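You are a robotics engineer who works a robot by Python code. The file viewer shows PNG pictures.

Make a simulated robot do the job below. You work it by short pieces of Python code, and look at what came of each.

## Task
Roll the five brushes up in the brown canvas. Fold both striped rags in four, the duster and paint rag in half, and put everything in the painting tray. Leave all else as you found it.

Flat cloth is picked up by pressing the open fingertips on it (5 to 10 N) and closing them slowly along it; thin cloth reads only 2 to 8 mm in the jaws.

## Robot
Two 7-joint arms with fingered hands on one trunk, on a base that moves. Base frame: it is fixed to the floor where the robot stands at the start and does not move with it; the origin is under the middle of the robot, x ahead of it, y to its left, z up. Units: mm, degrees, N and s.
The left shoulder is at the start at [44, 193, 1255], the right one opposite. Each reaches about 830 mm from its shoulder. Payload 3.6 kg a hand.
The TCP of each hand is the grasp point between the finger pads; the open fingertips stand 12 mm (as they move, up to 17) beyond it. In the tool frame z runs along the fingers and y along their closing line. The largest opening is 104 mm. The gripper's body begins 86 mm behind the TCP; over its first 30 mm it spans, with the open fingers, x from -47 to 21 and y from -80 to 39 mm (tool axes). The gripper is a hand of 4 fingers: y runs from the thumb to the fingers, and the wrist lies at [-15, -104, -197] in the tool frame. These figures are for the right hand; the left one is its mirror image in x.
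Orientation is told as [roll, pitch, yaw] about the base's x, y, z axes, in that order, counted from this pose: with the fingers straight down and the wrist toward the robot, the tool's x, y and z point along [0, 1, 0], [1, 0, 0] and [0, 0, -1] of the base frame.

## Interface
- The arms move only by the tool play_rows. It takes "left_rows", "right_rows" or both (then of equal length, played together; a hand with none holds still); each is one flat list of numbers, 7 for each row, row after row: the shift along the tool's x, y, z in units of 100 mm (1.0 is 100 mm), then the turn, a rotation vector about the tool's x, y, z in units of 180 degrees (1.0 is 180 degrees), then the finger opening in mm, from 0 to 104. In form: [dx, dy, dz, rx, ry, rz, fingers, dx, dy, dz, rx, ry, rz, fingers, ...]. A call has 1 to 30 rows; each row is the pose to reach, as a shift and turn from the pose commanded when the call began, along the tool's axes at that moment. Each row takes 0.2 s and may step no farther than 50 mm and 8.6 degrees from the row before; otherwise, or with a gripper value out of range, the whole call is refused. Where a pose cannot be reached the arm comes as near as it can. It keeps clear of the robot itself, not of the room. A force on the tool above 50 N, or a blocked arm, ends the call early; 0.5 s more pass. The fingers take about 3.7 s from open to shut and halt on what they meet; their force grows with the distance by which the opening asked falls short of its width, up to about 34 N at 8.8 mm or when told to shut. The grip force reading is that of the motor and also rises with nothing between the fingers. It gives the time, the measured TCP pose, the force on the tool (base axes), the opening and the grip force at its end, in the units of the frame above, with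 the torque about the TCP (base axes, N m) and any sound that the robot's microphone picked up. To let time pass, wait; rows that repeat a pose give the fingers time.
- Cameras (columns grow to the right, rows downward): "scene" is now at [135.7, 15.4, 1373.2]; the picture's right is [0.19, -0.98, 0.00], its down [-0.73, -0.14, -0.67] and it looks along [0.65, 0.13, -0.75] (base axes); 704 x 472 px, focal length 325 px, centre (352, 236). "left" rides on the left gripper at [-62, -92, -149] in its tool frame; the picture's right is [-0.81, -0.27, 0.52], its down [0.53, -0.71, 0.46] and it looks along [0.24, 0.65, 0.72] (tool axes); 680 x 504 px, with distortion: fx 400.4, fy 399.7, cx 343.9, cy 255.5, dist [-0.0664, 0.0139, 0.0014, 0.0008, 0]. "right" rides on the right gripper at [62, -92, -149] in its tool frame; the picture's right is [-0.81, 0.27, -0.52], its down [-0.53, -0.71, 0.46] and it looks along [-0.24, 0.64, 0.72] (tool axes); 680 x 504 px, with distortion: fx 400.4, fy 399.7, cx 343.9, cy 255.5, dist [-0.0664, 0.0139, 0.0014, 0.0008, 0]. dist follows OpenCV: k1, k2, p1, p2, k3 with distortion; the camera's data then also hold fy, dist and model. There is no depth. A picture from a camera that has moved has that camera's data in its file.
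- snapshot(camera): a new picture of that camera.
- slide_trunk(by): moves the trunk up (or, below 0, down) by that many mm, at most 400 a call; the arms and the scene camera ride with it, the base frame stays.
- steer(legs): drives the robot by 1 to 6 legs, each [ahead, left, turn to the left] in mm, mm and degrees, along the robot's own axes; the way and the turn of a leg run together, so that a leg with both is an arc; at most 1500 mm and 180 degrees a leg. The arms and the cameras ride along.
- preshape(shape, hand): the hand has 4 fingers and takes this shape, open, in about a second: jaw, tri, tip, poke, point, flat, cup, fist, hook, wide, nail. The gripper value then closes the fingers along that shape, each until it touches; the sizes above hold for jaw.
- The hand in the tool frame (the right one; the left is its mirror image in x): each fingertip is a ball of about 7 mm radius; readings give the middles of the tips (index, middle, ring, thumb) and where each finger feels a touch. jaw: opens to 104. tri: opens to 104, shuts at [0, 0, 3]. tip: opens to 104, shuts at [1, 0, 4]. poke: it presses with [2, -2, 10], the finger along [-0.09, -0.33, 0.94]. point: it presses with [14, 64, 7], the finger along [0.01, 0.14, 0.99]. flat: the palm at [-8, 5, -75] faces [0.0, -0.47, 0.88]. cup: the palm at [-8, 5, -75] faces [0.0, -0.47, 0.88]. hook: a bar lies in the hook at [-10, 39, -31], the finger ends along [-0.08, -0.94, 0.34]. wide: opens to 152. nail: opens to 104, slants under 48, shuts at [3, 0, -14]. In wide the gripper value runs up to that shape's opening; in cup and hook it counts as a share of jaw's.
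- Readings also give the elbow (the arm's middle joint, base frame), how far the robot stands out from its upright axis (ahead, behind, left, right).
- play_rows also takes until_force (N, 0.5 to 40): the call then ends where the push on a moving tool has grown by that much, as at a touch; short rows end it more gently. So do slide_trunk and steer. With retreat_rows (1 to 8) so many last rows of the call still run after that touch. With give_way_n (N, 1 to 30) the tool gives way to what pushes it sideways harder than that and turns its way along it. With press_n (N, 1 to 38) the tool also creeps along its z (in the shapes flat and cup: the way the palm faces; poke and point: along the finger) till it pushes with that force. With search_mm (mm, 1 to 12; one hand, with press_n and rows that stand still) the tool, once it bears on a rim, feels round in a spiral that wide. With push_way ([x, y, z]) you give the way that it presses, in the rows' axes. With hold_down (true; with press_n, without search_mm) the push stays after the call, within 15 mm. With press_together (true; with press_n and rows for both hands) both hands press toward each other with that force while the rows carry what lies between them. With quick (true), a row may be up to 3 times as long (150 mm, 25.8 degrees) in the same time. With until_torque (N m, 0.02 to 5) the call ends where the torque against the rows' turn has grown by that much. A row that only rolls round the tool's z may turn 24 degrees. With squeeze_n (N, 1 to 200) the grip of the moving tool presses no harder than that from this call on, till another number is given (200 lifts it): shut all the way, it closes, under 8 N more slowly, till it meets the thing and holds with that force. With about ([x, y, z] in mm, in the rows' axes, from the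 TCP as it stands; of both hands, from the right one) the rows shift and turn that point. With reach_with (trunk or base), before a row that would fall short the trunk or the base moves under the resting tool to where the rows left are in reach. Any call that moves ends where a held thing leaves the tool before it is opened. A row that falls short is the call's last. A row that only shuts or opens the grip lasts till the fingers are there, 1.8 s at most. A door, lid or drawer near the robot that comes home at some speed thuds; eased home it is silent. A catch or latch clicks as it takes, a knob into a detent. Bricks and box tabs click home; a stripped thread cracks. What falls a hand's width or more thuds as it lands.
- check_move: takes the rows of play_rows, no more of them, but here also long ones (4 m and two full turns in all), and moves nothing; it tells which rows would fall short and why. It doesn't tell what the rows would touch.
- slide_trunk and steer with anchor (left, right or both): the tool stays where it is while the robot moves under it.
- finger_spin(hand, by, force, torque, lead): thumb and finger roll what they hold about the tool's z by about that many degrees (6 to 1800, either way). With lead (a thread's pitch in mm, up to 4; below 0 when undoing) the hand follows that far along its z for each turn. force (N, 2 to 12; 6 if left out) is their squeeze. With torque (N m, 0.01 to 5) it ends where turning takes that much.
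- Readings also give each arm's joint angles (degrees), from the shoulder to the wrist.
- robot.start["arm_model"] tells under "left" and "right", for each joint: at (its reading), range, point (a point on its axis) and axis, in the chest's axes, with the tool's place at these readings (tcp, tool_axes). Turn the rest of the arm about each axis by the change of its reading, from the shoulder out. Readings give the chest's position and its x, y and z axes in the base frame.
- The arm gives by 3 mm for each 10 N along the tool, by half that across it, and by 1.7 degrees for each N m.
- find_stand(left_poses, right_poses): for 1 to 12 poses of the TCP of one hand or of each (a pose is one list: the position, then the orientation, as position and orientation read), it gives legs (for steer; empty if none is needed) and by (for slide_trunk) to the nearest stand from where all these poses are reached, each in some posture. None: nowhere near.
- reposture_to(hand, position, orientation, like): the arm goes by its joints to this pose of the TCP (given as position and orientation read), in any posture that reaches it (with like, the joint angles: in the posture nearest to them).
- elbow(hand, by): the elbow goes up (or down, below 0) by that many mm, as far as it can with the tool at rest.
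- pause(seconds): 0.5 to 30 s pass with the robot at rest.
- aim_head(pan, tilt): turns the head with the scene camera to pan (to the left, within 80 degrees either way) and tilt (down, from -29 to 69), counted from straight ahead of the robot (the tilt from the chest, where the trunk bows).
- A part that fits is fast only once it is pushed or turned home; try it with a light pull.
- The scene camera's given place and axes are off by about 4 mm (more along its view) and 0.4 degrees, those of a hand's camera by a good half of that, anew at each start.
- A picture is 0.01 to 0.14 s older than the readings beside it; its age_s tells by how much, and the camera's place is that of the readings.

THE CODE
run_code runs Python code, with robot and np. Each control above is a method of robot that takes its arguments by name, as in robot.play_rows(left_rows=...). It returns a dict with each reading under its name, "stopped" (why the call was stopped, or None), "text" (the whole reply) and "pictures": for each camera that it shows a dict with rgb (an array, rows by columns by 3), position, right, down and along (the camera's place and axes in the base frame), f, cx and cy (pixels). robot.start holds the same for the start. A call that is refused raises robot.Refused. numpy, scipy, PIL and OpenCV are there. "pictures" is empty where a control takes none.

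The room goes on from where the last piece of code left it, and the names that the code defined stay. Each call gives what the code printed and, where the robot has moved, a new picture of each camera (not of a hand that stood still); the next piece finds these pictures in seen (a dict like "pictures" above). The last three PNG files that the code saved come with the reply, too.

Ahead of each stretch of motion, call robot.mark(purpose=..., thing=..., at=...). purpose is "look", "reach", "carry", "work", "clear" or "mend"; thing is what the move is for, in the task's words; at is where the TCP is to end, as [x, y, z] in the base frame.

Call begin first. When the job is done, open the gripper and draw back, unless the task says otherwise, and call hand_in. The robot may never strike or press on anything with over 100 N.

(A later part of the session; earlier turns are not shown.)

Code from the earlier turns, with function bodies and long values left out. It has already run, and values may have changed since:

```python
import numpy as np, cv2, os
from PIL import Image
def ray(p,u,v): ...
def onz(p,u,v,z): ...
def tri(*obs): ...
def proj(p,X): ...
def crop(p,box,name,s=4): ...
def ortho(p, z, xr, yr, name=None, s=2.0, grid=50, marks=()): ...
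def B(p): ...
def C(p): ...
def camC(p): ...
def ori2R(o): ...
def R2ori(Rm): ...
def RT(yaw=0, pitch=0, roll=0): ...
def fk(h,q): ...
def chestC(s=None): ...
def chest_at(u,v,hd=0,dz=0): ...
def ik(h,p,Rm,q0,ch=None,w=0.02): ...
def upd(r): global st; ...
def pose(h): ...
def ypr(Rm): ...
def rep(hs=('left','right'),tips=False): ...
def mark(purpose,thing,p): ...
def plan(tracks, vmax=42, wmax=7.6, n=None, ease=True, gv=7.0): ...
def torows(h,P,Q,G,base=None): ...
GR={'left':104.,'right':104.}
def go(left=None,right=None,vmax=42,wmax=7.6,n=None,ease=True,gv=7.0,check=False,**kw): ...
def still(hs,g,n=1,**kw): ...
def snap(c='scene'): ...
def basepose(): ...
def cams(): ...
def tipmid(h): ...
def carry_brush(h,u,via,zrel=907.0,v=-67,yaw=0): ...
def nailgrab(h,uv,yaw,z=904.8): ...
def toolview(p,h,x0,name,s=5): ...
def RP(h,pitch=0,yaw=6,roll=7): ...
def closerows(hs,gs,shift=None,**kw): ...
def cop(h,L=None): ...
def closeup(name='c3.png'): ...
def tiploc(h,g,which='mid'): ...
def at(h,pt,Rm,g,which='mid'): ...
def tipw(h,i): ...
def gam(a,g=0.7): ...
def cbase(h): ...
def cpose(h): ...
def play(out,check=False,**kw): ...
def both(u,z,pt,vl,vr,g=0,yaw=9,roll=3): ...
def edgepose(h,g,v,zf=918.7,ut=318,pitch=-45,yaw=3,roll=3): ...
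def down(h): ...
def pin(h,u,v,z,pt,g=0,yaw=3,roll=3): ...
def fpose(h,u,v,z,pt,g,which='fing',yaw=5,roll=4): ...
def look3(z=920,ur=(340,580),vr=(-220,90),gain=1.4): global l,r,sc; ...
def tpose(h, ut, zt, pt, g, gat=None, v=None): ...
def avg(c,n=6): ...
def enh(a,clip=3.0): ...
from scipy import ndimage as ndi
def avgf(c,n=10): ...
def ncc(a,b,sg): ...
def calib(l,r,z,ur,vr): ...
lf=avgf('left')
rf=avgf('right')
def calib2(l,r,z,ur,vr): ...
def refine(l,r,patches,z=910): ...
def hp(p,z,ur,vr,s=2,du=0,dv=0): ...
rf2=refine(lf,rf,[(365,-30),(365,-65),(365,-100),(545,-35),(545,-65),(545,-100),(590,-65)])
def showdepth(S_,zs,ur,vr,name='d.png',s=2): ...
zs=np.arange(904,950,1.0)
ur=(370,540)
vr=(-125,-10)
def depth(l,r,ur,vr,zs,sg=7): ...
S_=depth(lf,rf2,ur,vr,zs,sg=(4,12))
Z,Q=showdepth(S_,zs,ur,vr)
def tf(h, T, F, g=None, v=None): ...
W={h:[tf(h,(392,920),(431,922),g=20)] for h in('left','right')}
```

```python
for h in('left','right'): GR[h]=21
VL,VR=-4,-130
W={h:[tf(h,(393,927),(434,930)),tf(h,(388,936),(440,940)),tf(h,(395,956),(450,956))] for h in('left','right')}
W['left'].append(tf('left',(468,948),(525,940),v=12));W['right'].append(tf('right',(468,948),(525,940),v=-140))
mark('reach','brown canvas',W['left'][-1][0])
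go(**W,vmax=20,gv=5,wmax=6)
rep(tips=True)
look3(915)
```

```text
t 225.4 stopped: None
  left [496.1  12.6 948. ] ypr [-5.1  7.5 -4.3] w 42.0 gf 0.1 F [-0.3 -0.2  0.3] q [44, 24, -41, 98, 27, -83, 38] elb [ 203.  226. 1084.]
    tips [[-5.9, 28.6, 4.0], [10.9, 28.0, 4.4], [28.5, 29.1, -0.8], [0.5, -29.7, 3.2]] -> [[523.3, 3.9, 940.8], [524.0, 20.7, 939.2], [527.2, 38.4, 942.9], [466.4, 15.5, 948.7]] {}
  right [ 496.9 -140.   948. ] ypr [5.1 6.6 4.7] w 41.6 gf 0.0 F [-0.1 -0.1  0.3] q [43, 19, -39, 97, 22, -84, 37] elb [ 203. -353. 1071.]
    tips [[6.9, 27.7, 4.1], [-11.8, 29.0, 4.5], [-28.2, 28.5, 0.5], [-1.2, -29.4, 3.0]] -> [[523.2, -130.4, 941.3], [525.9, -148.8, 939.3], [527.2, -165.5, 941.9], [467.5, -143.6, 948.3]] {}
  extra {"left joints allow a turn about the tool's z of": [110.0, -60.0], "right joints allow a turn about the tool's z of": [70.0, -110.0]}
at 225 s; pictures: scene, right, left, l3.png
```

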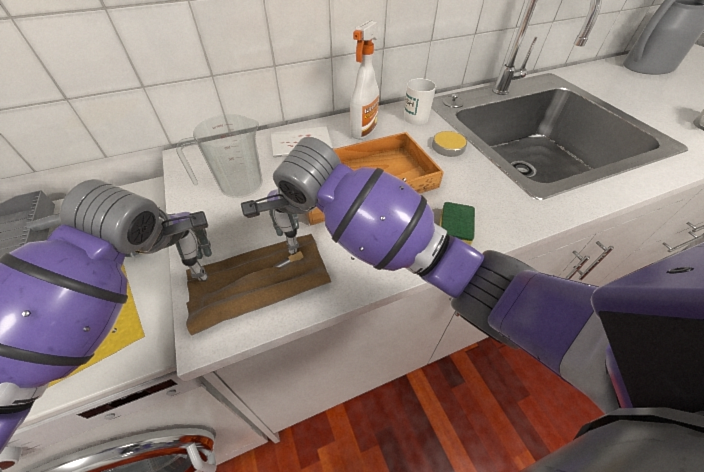

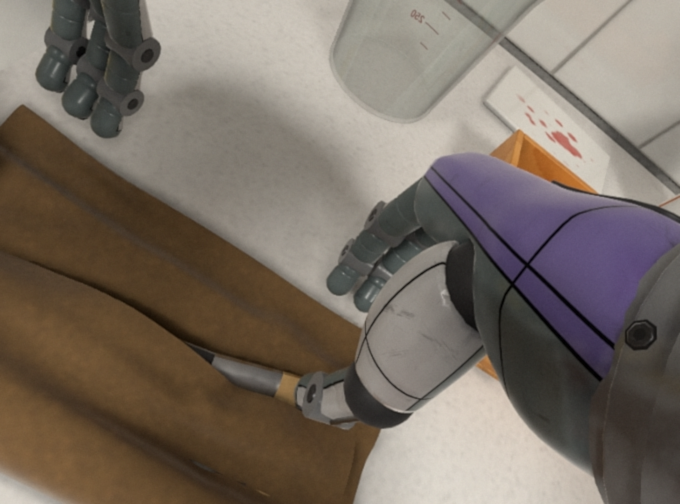

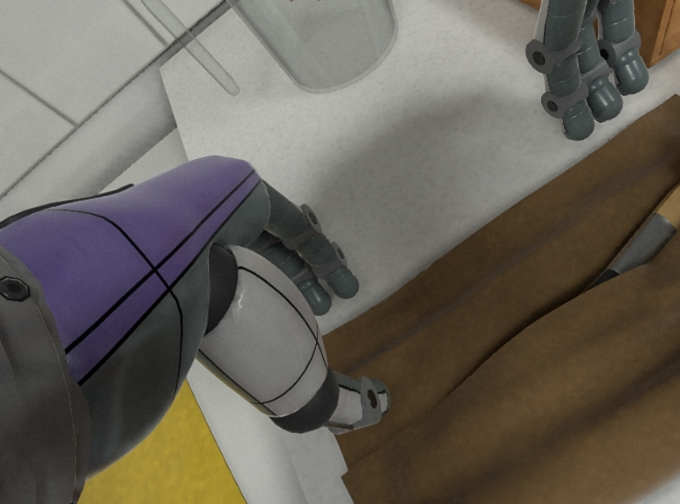

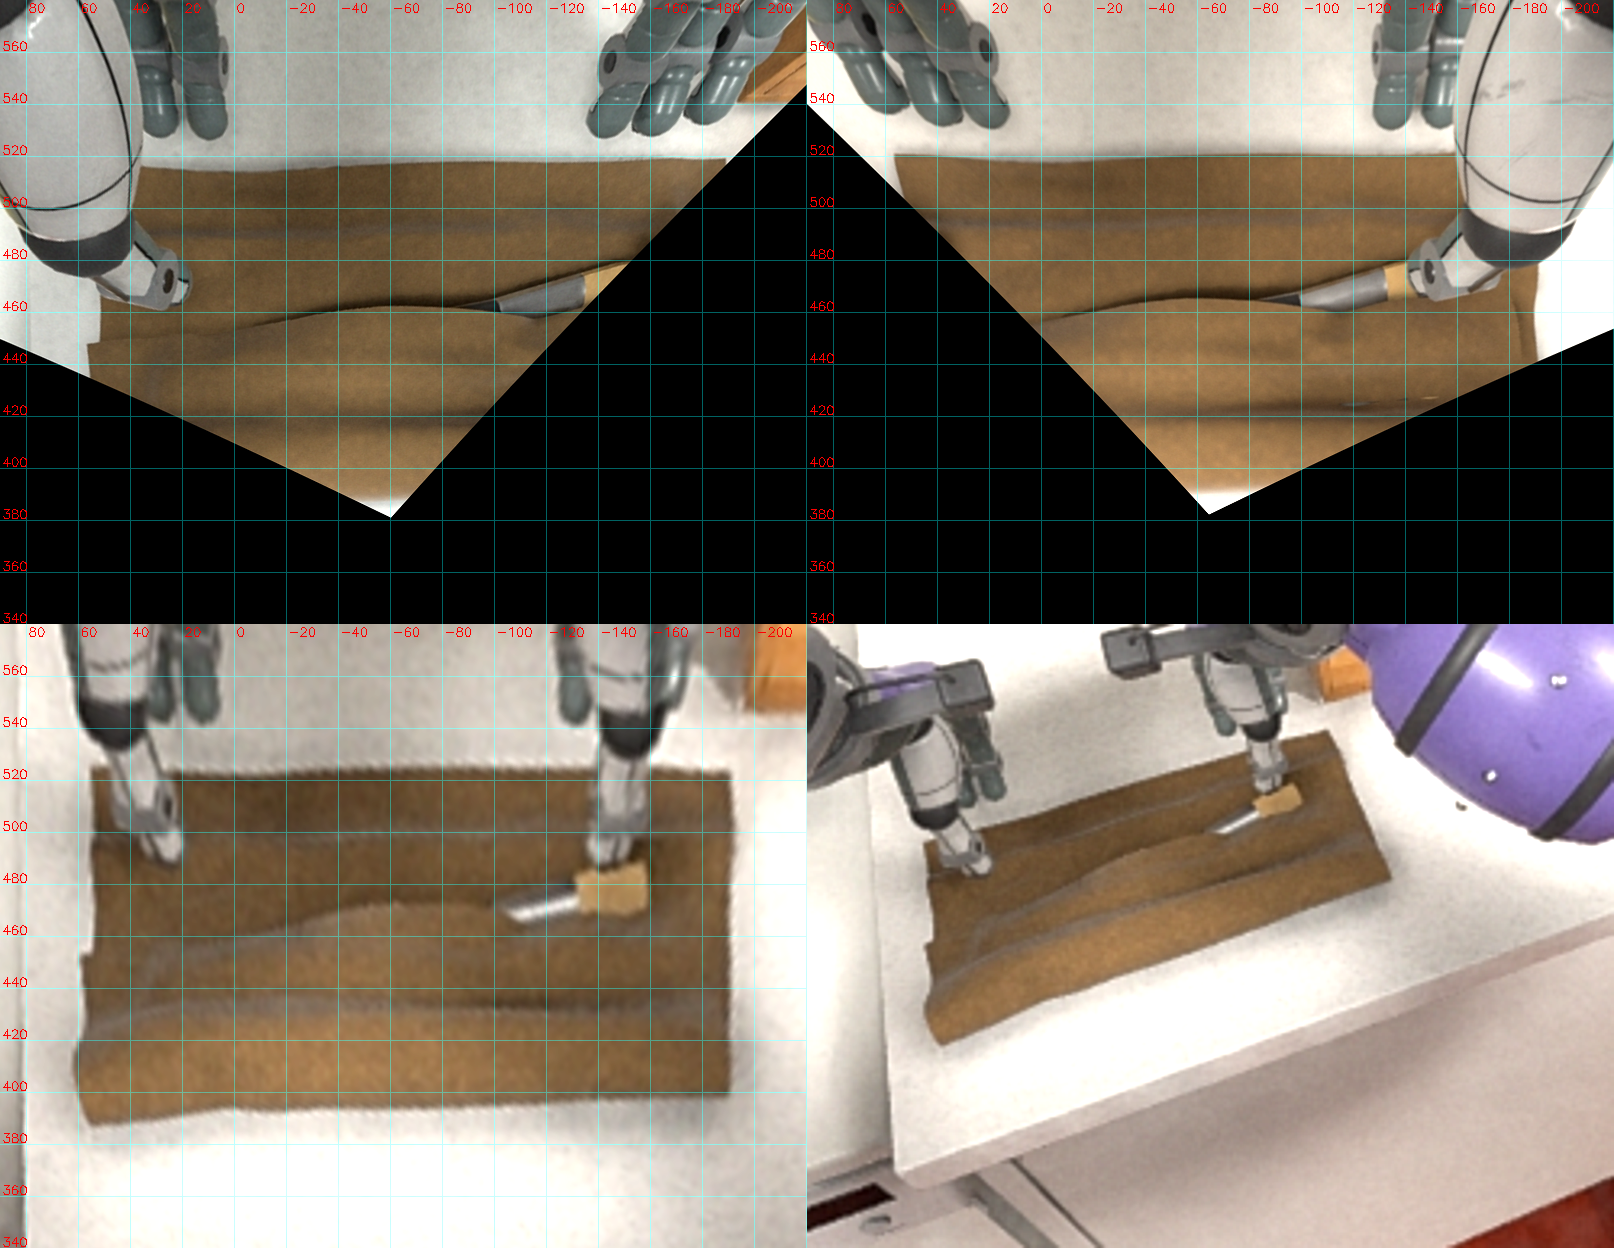

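```python
lf=avgf('left');rf=avgf('right');print(lf['position'],rf['position'])
rf2=refine(lf,rf,[(545,-30),(545,-65),(545,-100),(590,-35),(590,-65),(590,-100),(630,-65)])
zs=np.arange(907,936,0.5);ur=(420,540);vr=(-150,20)
S_=depth(lf,rf2,ur,vr,zs,sg=(4,12));Z,Q=showdepth(S_,zs,ur,vr)
for v in(0,-30,-60,-90,-120,-135):
    j=int((vr[1]-v)*2);print(v,[(u,int(Z[int((ur[1]-u)*2),j])) for u in range(445,522,4) if Q[int((ur[1]-u)*2),j]>0.4])
```

```text
[ 418.74057569  -31.18734151 1111.5       ] [ 418.8039077   -97.75795056 1111.3       ]
7 patches [-0.15  0.44  1.35 -1.63 -0.45 -1.66] 0.08
0 [(449, 915), (453, 914), (457, 914), (461, 913), (465, 912), (469, 912), (473, 913), (477, 913), (481, 914), (485, 916), (489, 925), (493, 914), (497, 913), (501, 935), (505, 932), (509, 917), (513, 916), (517, 914), (521, 910)]
-30 [(445, 922), (449, 921), (453, 918), (457, 918), (461, 919), (465, 917), (469, 913), (473, 914), (477, 917), (481, 917), (485, 918), (489, 918), (493, 914), (497, 912), (501, 933), (505, 927), (509, 920), (513, 914), (517, 916), (521, 913)]
-60 [(445, 924), (449, 923), (453, 923), (457, 924), (461, 926), (465, 924), (469, 917), (473, 912), (477, 914), (481, 917), (485, 918), (489, 918), (493, 916), (497, 914), (501, 913), (505, 930), (509, 923), (513, 916), (517, 916), (521, 913)]
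-90 [(445, 922), (449, 922), (453, 922), (457, 921), (461, 921), (465, 921), (469, 920), (473, 914), (477, 914), (481, 917), (485, 918), (489, 920), (493, 917), (497, 914), (501, 913), (505, 933), (509, 926), (513, 916), (517, 913), (521, 911)]
-120 [(445, 923), (449, 921), (453, 920), (457, 919), (461, 919), (465, 920), (469, 919), (473, 919), (477, 921), (481, 916), (485, 917), (489, 917), (493, 916), (497, 915), (501, 914), (505, 933), (509, 925), (513, 917), (517, 916), (521, 912)]
-135 [(457, 916), (461, 918), (465, 919), (469, 922), (473, 921), (477, 919), (481, 916), (485, 931), (489, 917), (493, 916), (497, 915), (501, 913), (505, 932), (509, 924), (513, 916), (517, 913), (521, 909)]
at 225 s; pictures: d.png
```

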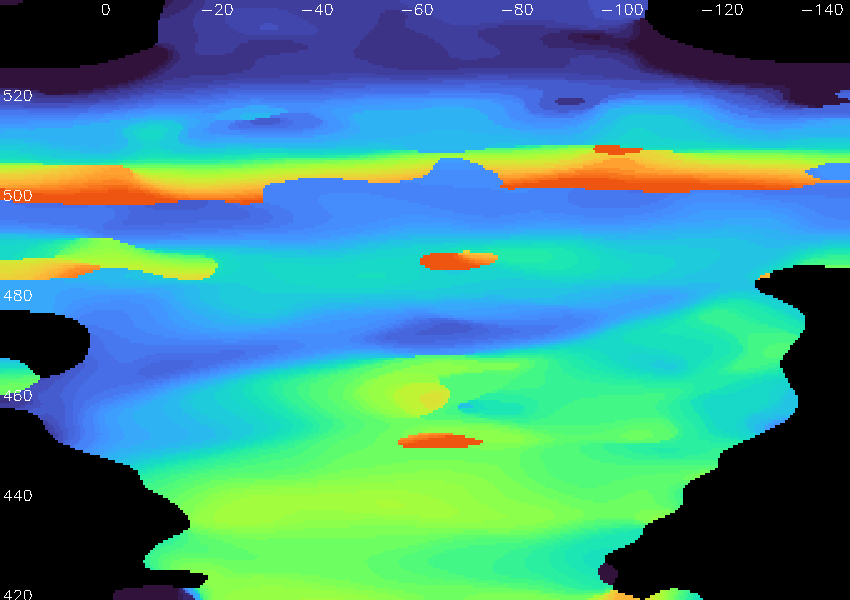

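```python
YR=[5,4]
def tpose(h,ut,zt,pt,g,gat=None,v=None):
    v=(VL if h=='left' else VR) if v is None else v
    Rm=RP(h,pt,*YR);o=Rm@tiploc(h,g if gat is None else gat,'thumb');return (np.array([ut-o[0],v,zt-o[2]]),Rm,g)
YR=[3,2];VL,VR=20,-140
WR=[tf('right',(491,940),(533,938)),tf('right',(496,924),(533,926)),tf('right',(490,922.3),(531,925)),tf('right',(464,922),(526,925)),tf('right',(474,923),(528,922)),tf('right',(481,920.5),(528,920))]
WL=[tf('left',(474,942),(527,937)),tf('left',(477,936),(527,932)),tf('left',(478,932),(527,929)),tf('left',(479,926),(527,924)),tf('left',(480,923),(527,922)),tf('left',(480,920.5),(527,920))]
mark('mend','brushes',WR[-1][0])
go(left=WL,right=WR,vmax=9,gv=4.5,wmax=5,ease=False)
rep(tips=True)
look3(915)
```

```text
t 228.7 stopped: None
  left [503.5  19.9 923.2] ypr [-2.8 -1.  -2.1] w 32.9 gf 0.0 F [-0.2 -0.4  0.5] q [39, 25, -43, 99, 16, -74, 42] elb [ 179.  232. 1070.]
    tips [[-6.0, 24.4, 4.5], [10.8, 22.9, 4.1], [27.6, 24.0, 0.1], [-0.1, -25.1, 2.5]] -> [[527.6, 12.5, 919.3], [526.9, 29.4, 919.1], [528.8, 46.2, 922.5], [478.4, 20.9, 920.3]] {}
  right [ 504.7 -139.5  923.7] ypr [ 3.1 -0.9  1.9] w 36.8 gf 0.2 F [0.2 0.2 0.2] q [39, 19, -42, 97, 12, -76, 42] elb [ 186. -354. 1060.]
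    tips [[5.8, 25.1, 3.5], [-11.0, 25.9, 2.7], [-27.9, 21.8, -0.1], [-0.6, -25.1, 2.6]] -> [[529.5, -132.3, 920.8], [531.2, -149.0, 921.0], [528.0, -166.2, 923.2], [479.7, -141.4, 920.7]] {}
  extra {"left joints allow a turn about the tool's z of": [130.0, -70.0], "right joints allow a turn about the tool's z of": [70.0, -130.0]}
at 229 s; pictures: scene, right, left, l3.png
```

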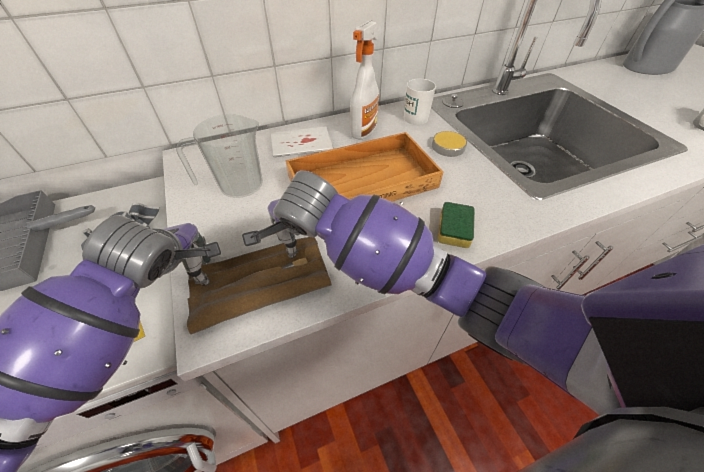

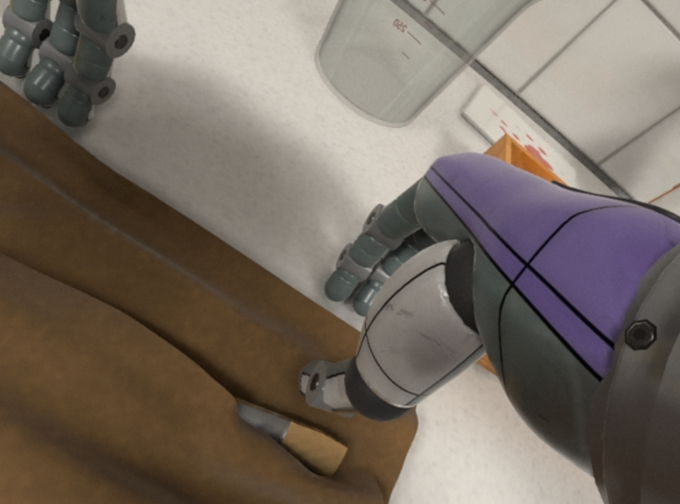

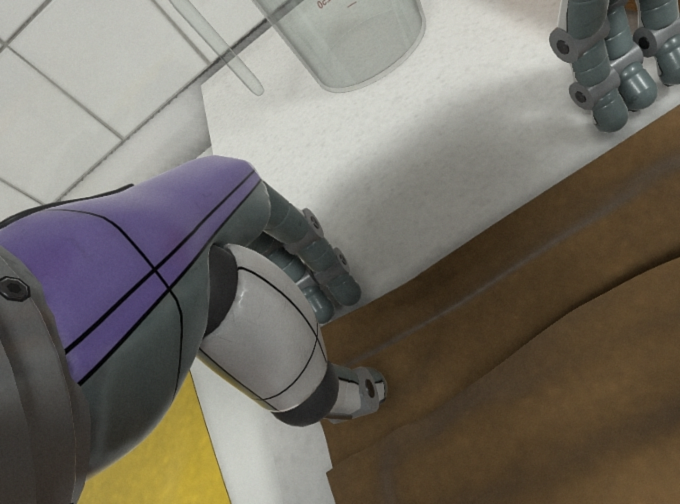

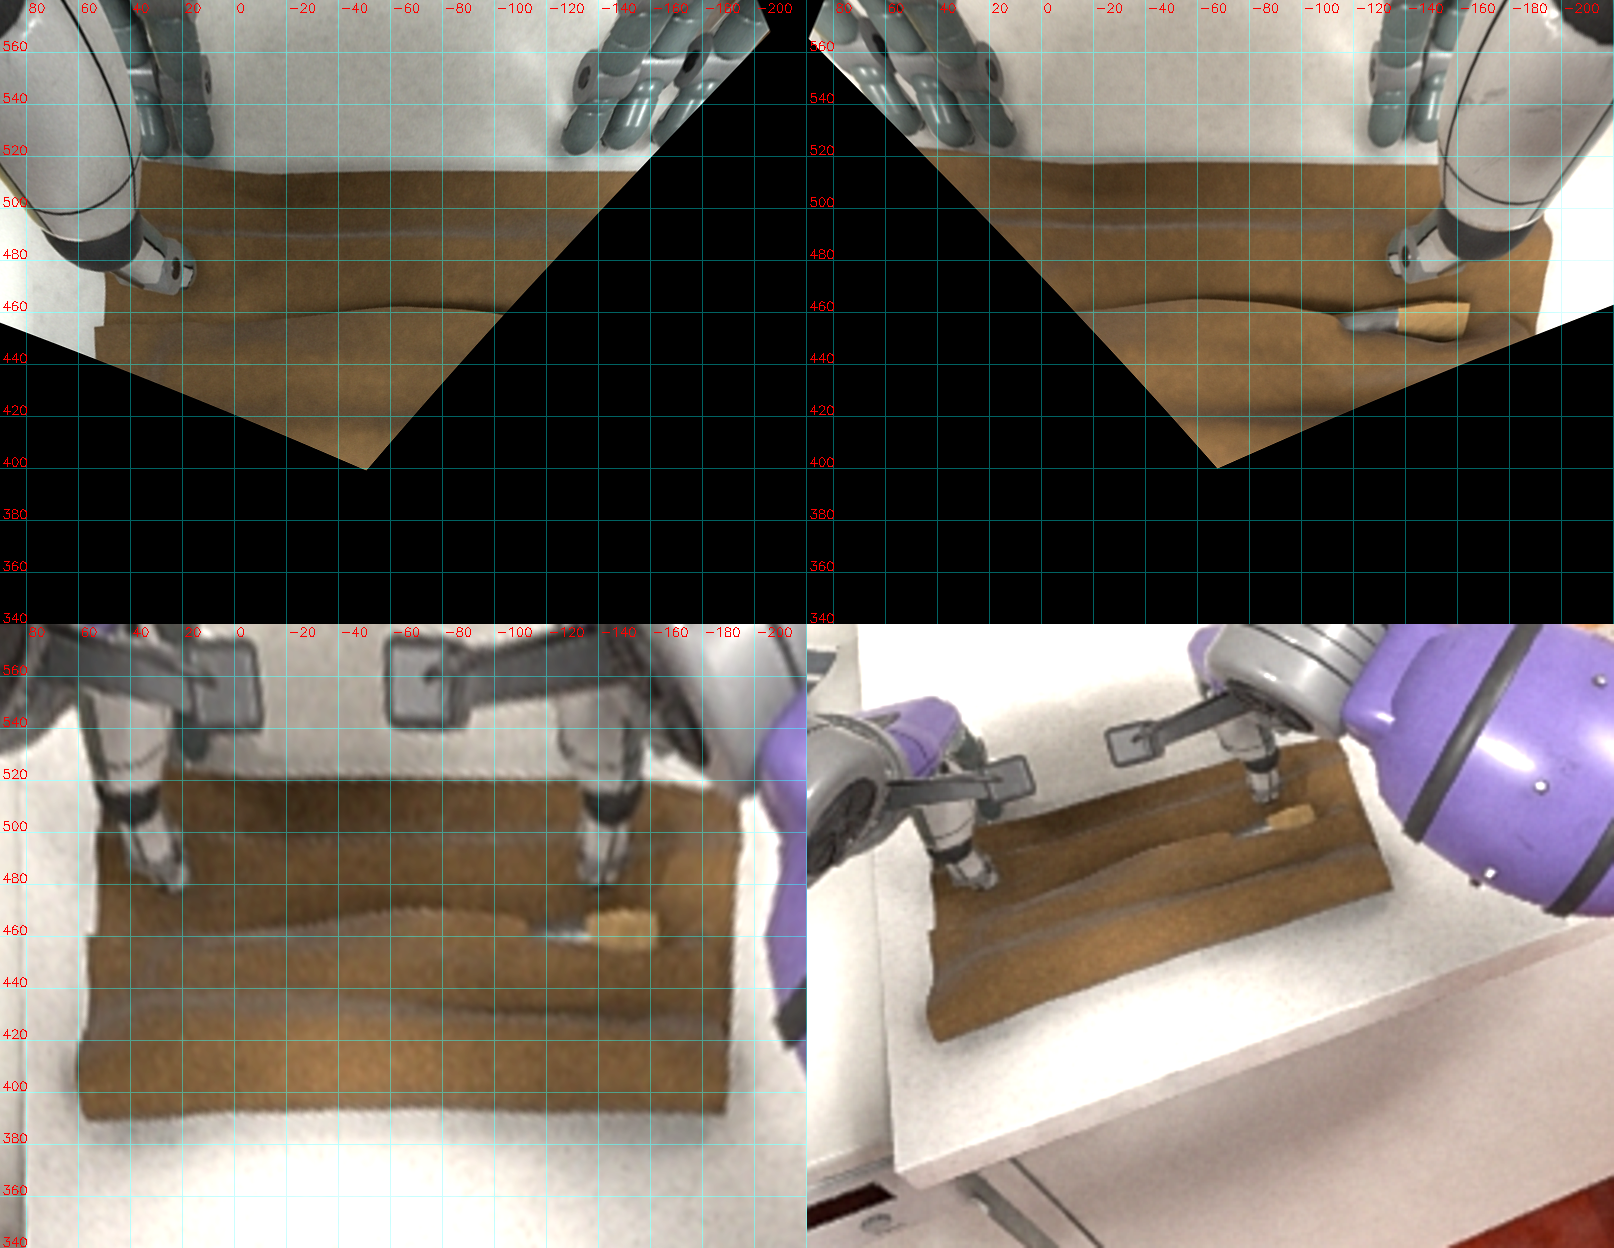

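```python
W={h:[tf(h,(479,921),(522,923)),tf(h,(479,920.5),(511,922.5)),tf(h,(479,917.8),(510.5,917.5))] for h in('left','right')}
mark('reach','brown canvas',W['left'][-1][0])
go(**W,vmax=6,gv=5,wmax=5,ease=False)
rep(tips=True);print(cop('left'),cop('right'))
W={h:[tf(h,(479,917.8),(525,917.3))] for h in('left','right')}
go(**W,vmax=6,gv=4,wmax=5,ease=False)
rep(tips=True);print(cop('left'),cop('right'))
closeup()
```

```text
t 230.2 stopped: None
  left [495.7  19.3 922.1] ypr [-3.2 -2.1 -2. ] w 19.6 gf 3.9 F [-0.5 -0.5  3.5] q [38, 27, -44, 101, 15, -73, 44] elb [ 173.  238. 1069.]
    tips [[-5.9, 13.9, 2.9], [11.9, 16.2, 4.2], [27.7, 11.8, -0.2], [0.4, -13.9, 2.0]] -> [[509.4, 12.5, 919.9], [512.7, 30.1, 918.1], [509.1, 46.3, 921.8], [482.0, 20.4, 919.6]] {}
  right [ 494.9 -140.1  922.6] ypr [ 3.2 -2.   1.9] w 18.9 gf 4.5 F [-0.3 -0.4  3. ] q [37, 20, -42, 100, 10, -76, 42] elb [ 176. -359. 1055.]
    tips [[5.5, 15.9, 3.8], [-10.9, 17.2, 4.4], [-27.6, 13.4, 0.0], [-0.2, -13.8, 1.9]] -> [[510.6, -133.6, 919.5], [512.9, -149.9, 918.4], [509.9, -166.9, 922.2], [481.2, -141.0, 920.2]] {}
  extra {"left joints allow a turn about the tool's z of": [140.0, -70.0], "right joints allow a turn about the tool's z of": [70.0, -140.0]}
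(np.float64(-5.9), np.float64(15.9), np.float64(3.5)) (np.float64(-30.5), np.float64(11.7), np.float64(3.0))
t 231.7 stopped: None
  left [501.4  20.3 922.5] ypr [-3.2 -1.1 -1.6] w 31.5 gf 0.0 F [-0.2 -0.6  0.7] q [39, 26, -44, 100, 16, -74, 43] elb [ 179.  235. 1071.]
    tips [[-6.2, 23.3, 4.3], [10.8, 23.0, 3.7], [28.2, 22.7, 0.0], [-0.3, -22.6, 3.3]] -> [[524.4, 12.7, 918.8], [525.0, 29.7, 918.9], [525.7, 47.2, 922.1], [478.9, 21.2, 918.8]] {}
  right [ 503.1 -139.7  922.8] ypr [ 2.7 -0.9  2. ] w 34.6 gf 0.1 F [ 0.7 -0.4  3.1] q [38, 19, -42, 98, 11, -77, 42] elb [ 183. -353. 1058.]
    tips [[5.8, 22.9, 4.2], [-10.3, 23.0, 3.5], [-27.8, 23.4, 0.1], [0.6, -26.7, 3.8]] -> [[525.8, -132.7, 919.2], [526.7, -148.8, 919.3], [527.8, -166.3, 922.1], [476.5, -140.2, 918.6]] {}
  extra {"left joints allow a turn about the tool's z of": [130.0, -70.0], "right joints allow a turn about the tool's z of": [70.0, -130.0]}
(np.float64(-11.9), np.float64(103.7), np.float64(0.7)) (np.float64(-29.2), np.float64(13.4), np.float64(3.1))
at 232 s; pictures: scene, c3.png
```

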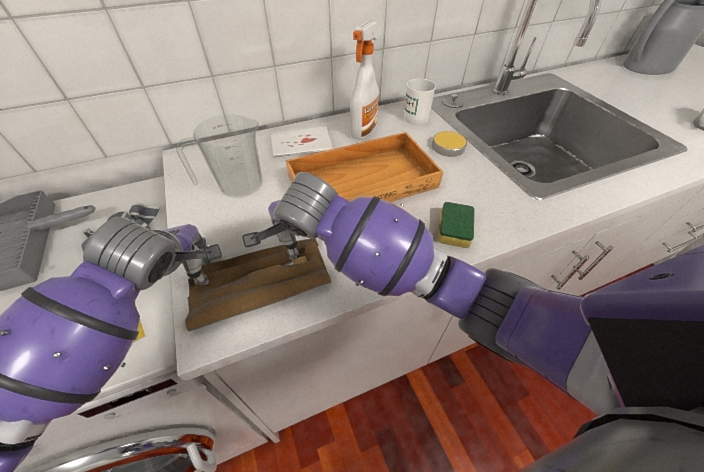

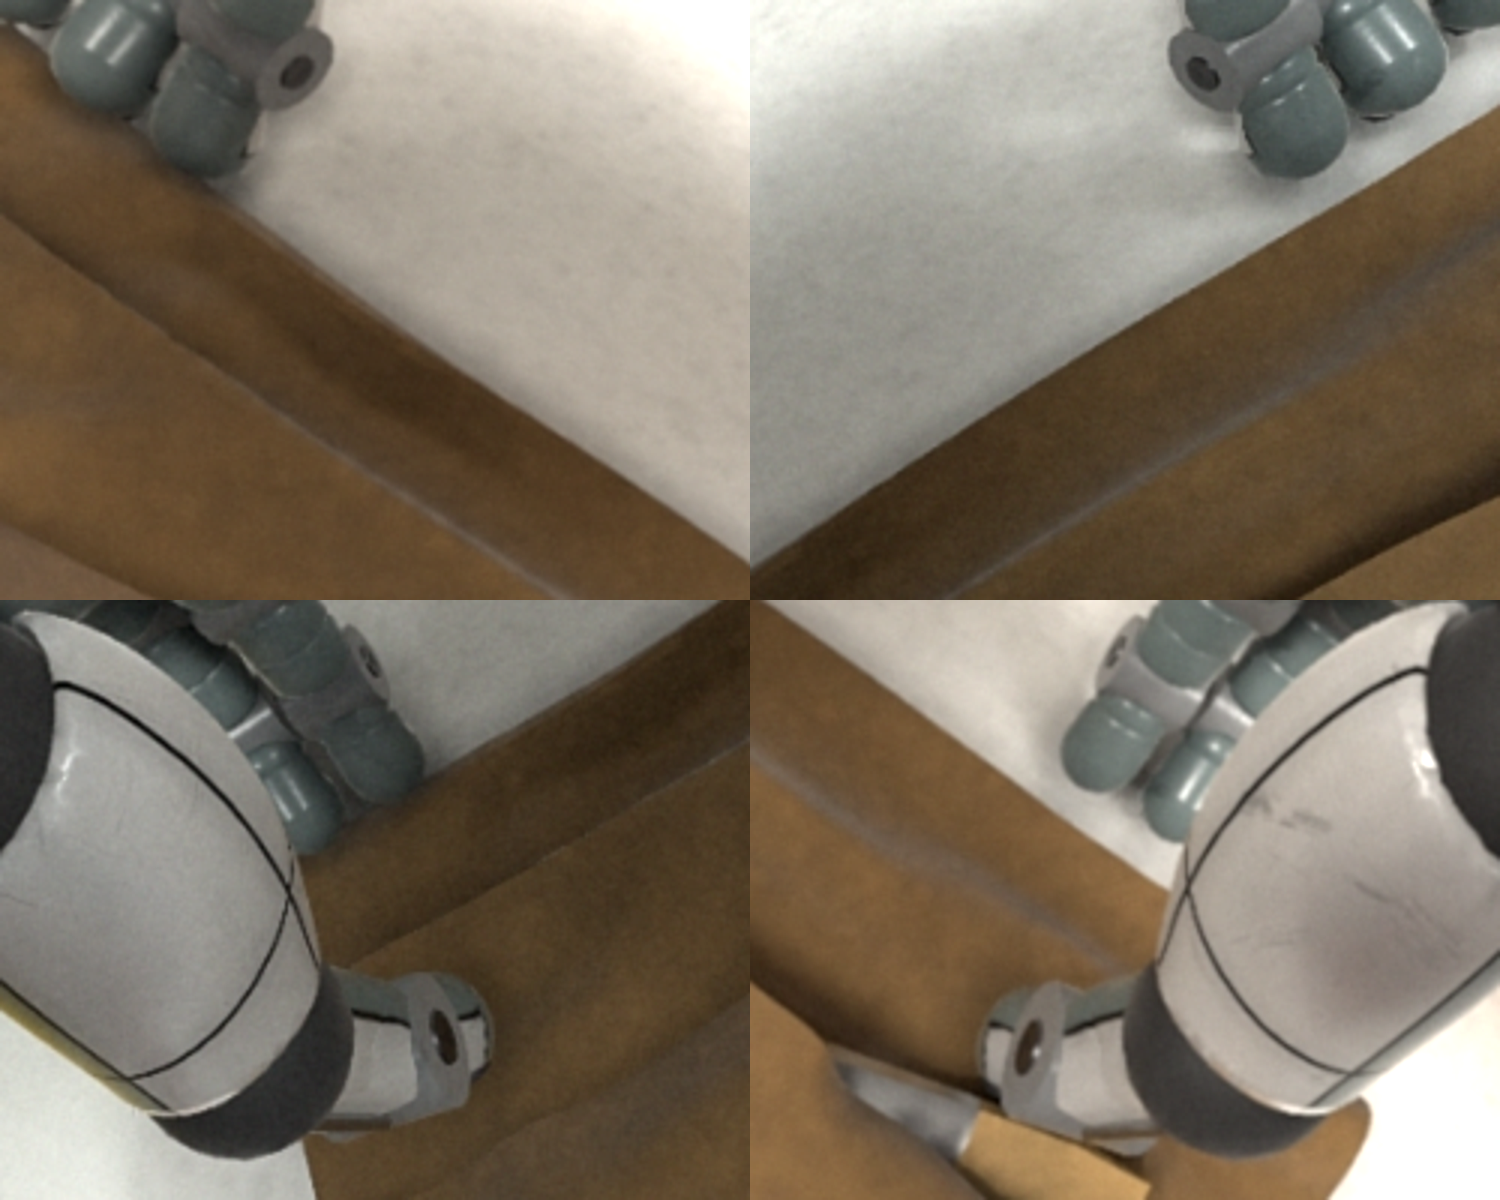

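```python
W={h:[tf(h,(479,918),(513,919)),tf(h,(479,917),(510.5,915.3)),tf(h,(480,917.2),(502,915.5)),tf(h,(481,917.5),(495.5,916))] for h in('left','right')}
mark('reach','brown canvas',W['left'][-1][0])
go(**W,vmax=4,gv=3.5,wmax=5,ease=False,squeeze_n=20)
still(['left','right'],0,4)
rep(tips=True);print(cop('left'),cop('right'))
closeup()
```

```text
t 235.3 stopped: None
  left [489.4  19.9 921.5] ypr [-2.6  0.5 -2. ] w 2.8 gf 19.7 F [ 0.3 -0.2  3. ] q [38, 26, -44, 101, 17, -76, 44] elb [ 175.  236. 1069.]
    tips [[-6.5, 7.9, 2.9], [10.5, 3.3, 2.5], [27.5, 4.2, 1.0], [-1.2, 1.7, -0.6]] -> [[497.0, 13.0, 918.8], [493.2, 30.2, 918.6], [494.9, 47.2, 919.5], [491.1, 18.7, 922.1]] {}
  right [ 488.  -140.   922.5] ypr [3.2 0.3 2.1] w 1.8 gf 20.2 F [0.6 0.3 3.8] q [37, 20, -42, 100, 12, -78, 42] elb [ 178. -358. 1056.]
    tips [[7.2, 7.6, 3.7], [-11.5, 6.0, 2.3], [-28.4, 3.2, 1.6], [-0.8, 3.5, -1.9]] -> [[495.2, -132.3, 919.0], [494.6, -151.1, 919.7], [492.8, -168.1, 919.8], [491.6, -140.7, 924.4]] {}
  extra {'left_mean force': [0.45, -0.05, 3.16], 'right_mean force': [0.58, 0.41, 3.81], "left joints allow a turn about the tool's z of": [140.0, -70.0], "right joints allow a turn about the tool's z of": [70.0, -140.0]}
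(np.float64(8.3), np.float64(18.7), np.float64(3.0)) (np.float64(-5.2), np.float64(5.7), np.float64(3.8))
at 235 s; pictures: scene, right, left, c3.png
```

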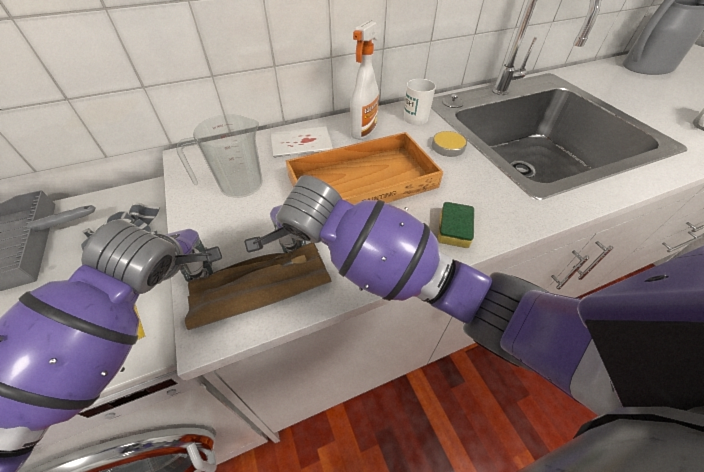

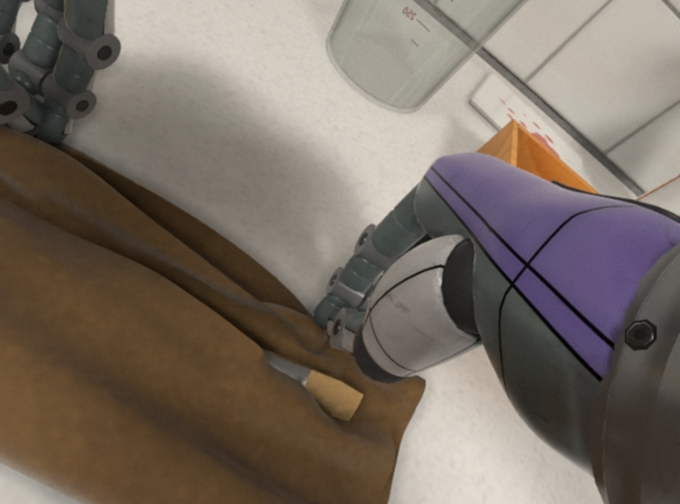

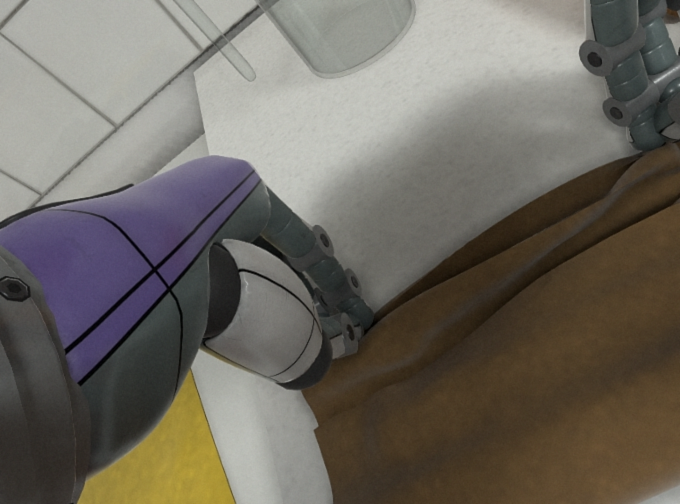

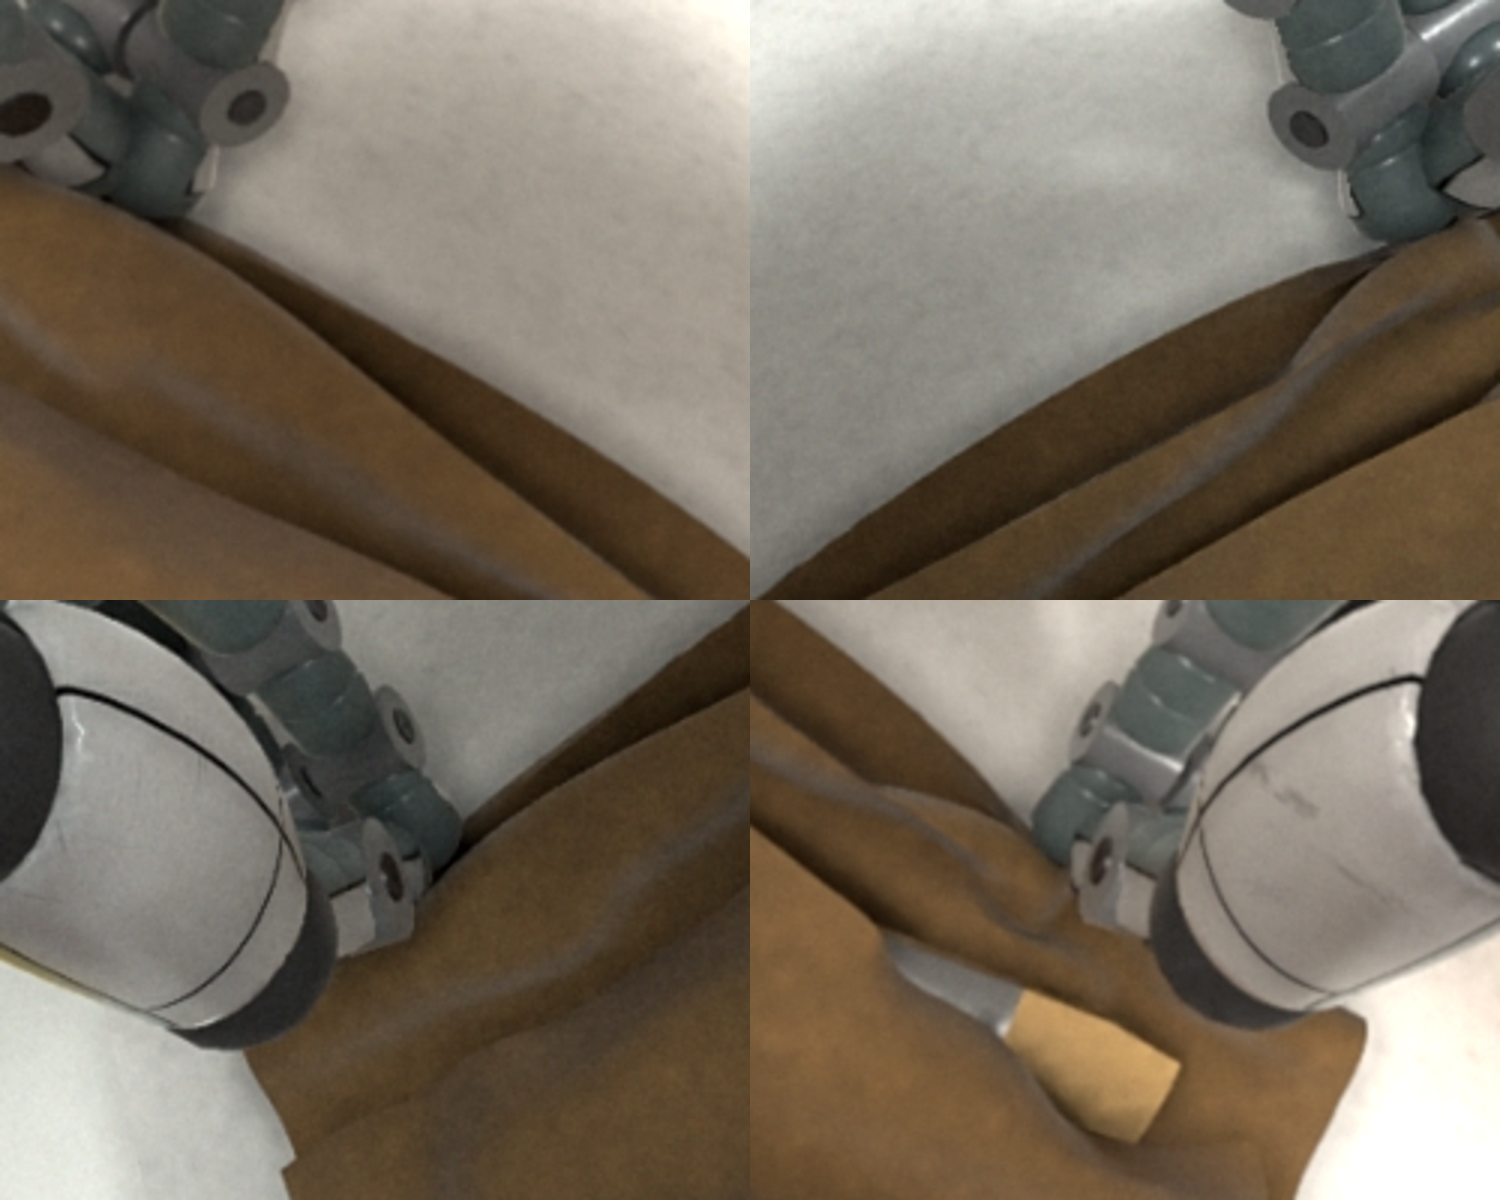

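```python
YR=[5,4]
W={h:[tf(h,(486,926),(501,923),g=6),tf(h,(478,940),(510,932)),tf(h,(472,952),(520,934))] for h in('left','right')}
mark('mend','brown canvas',W['left'][-1][0])
go(**W,vmax=8,gv=6,wmax=6)
rep(tips=True)
look3(915)
closeup()
```

```text
t 237.3 stopped: None
  left [496.6  19.8 946.3] ypr [-5.7 19.2 -6. ] w 35.3 gf 0.0 F [-0.2 -0.2  0.4] q [50, 22, -40, 86, 37, -89, 33] elb [ 228.  213. 1103.]
    tips [[-5.2, 24.7, 3.6], [11.1, 24.9, 4.2], [28.4, 26.4, 1.2], [-0.1, -26.5, 3.5]] -> [[518.3, 12.1, 935.3], [519.3, 28.2, 933.1], [522.9, 45.5, 933.7], [470.6, 22.0, 951.7]] {}
  right [ 497.8 -140.9  946.7] ypr [ 5.2 18.9  5.4] w 37.4 gf 0.1 F [-0.1 -0.2  0.1] q [49, 15, -38, 85, 30, -92, 33] elb [ 232. -332. 1092.]
    tips [[5.3, 24.7, 3.9], [-11.3, 26.2, 3.5], [-28.1, 26.0, 0.8], [-0.1, -26.1, 2.7]] -> [[519.5, -133.3, 935.5], [522.0, -149.7, 933.9], [523.7, -166.6, 935.0], [472.3, -143.1, 952.6]] {}
  extra {"left joints allow a turn about the tool's z of": [90.0, -100.0], "right joints allow a turn about the tool's z of": [90.0, -90.0]}
at 237 s; pictures: scene, right, left, l3.png, c3.png
```

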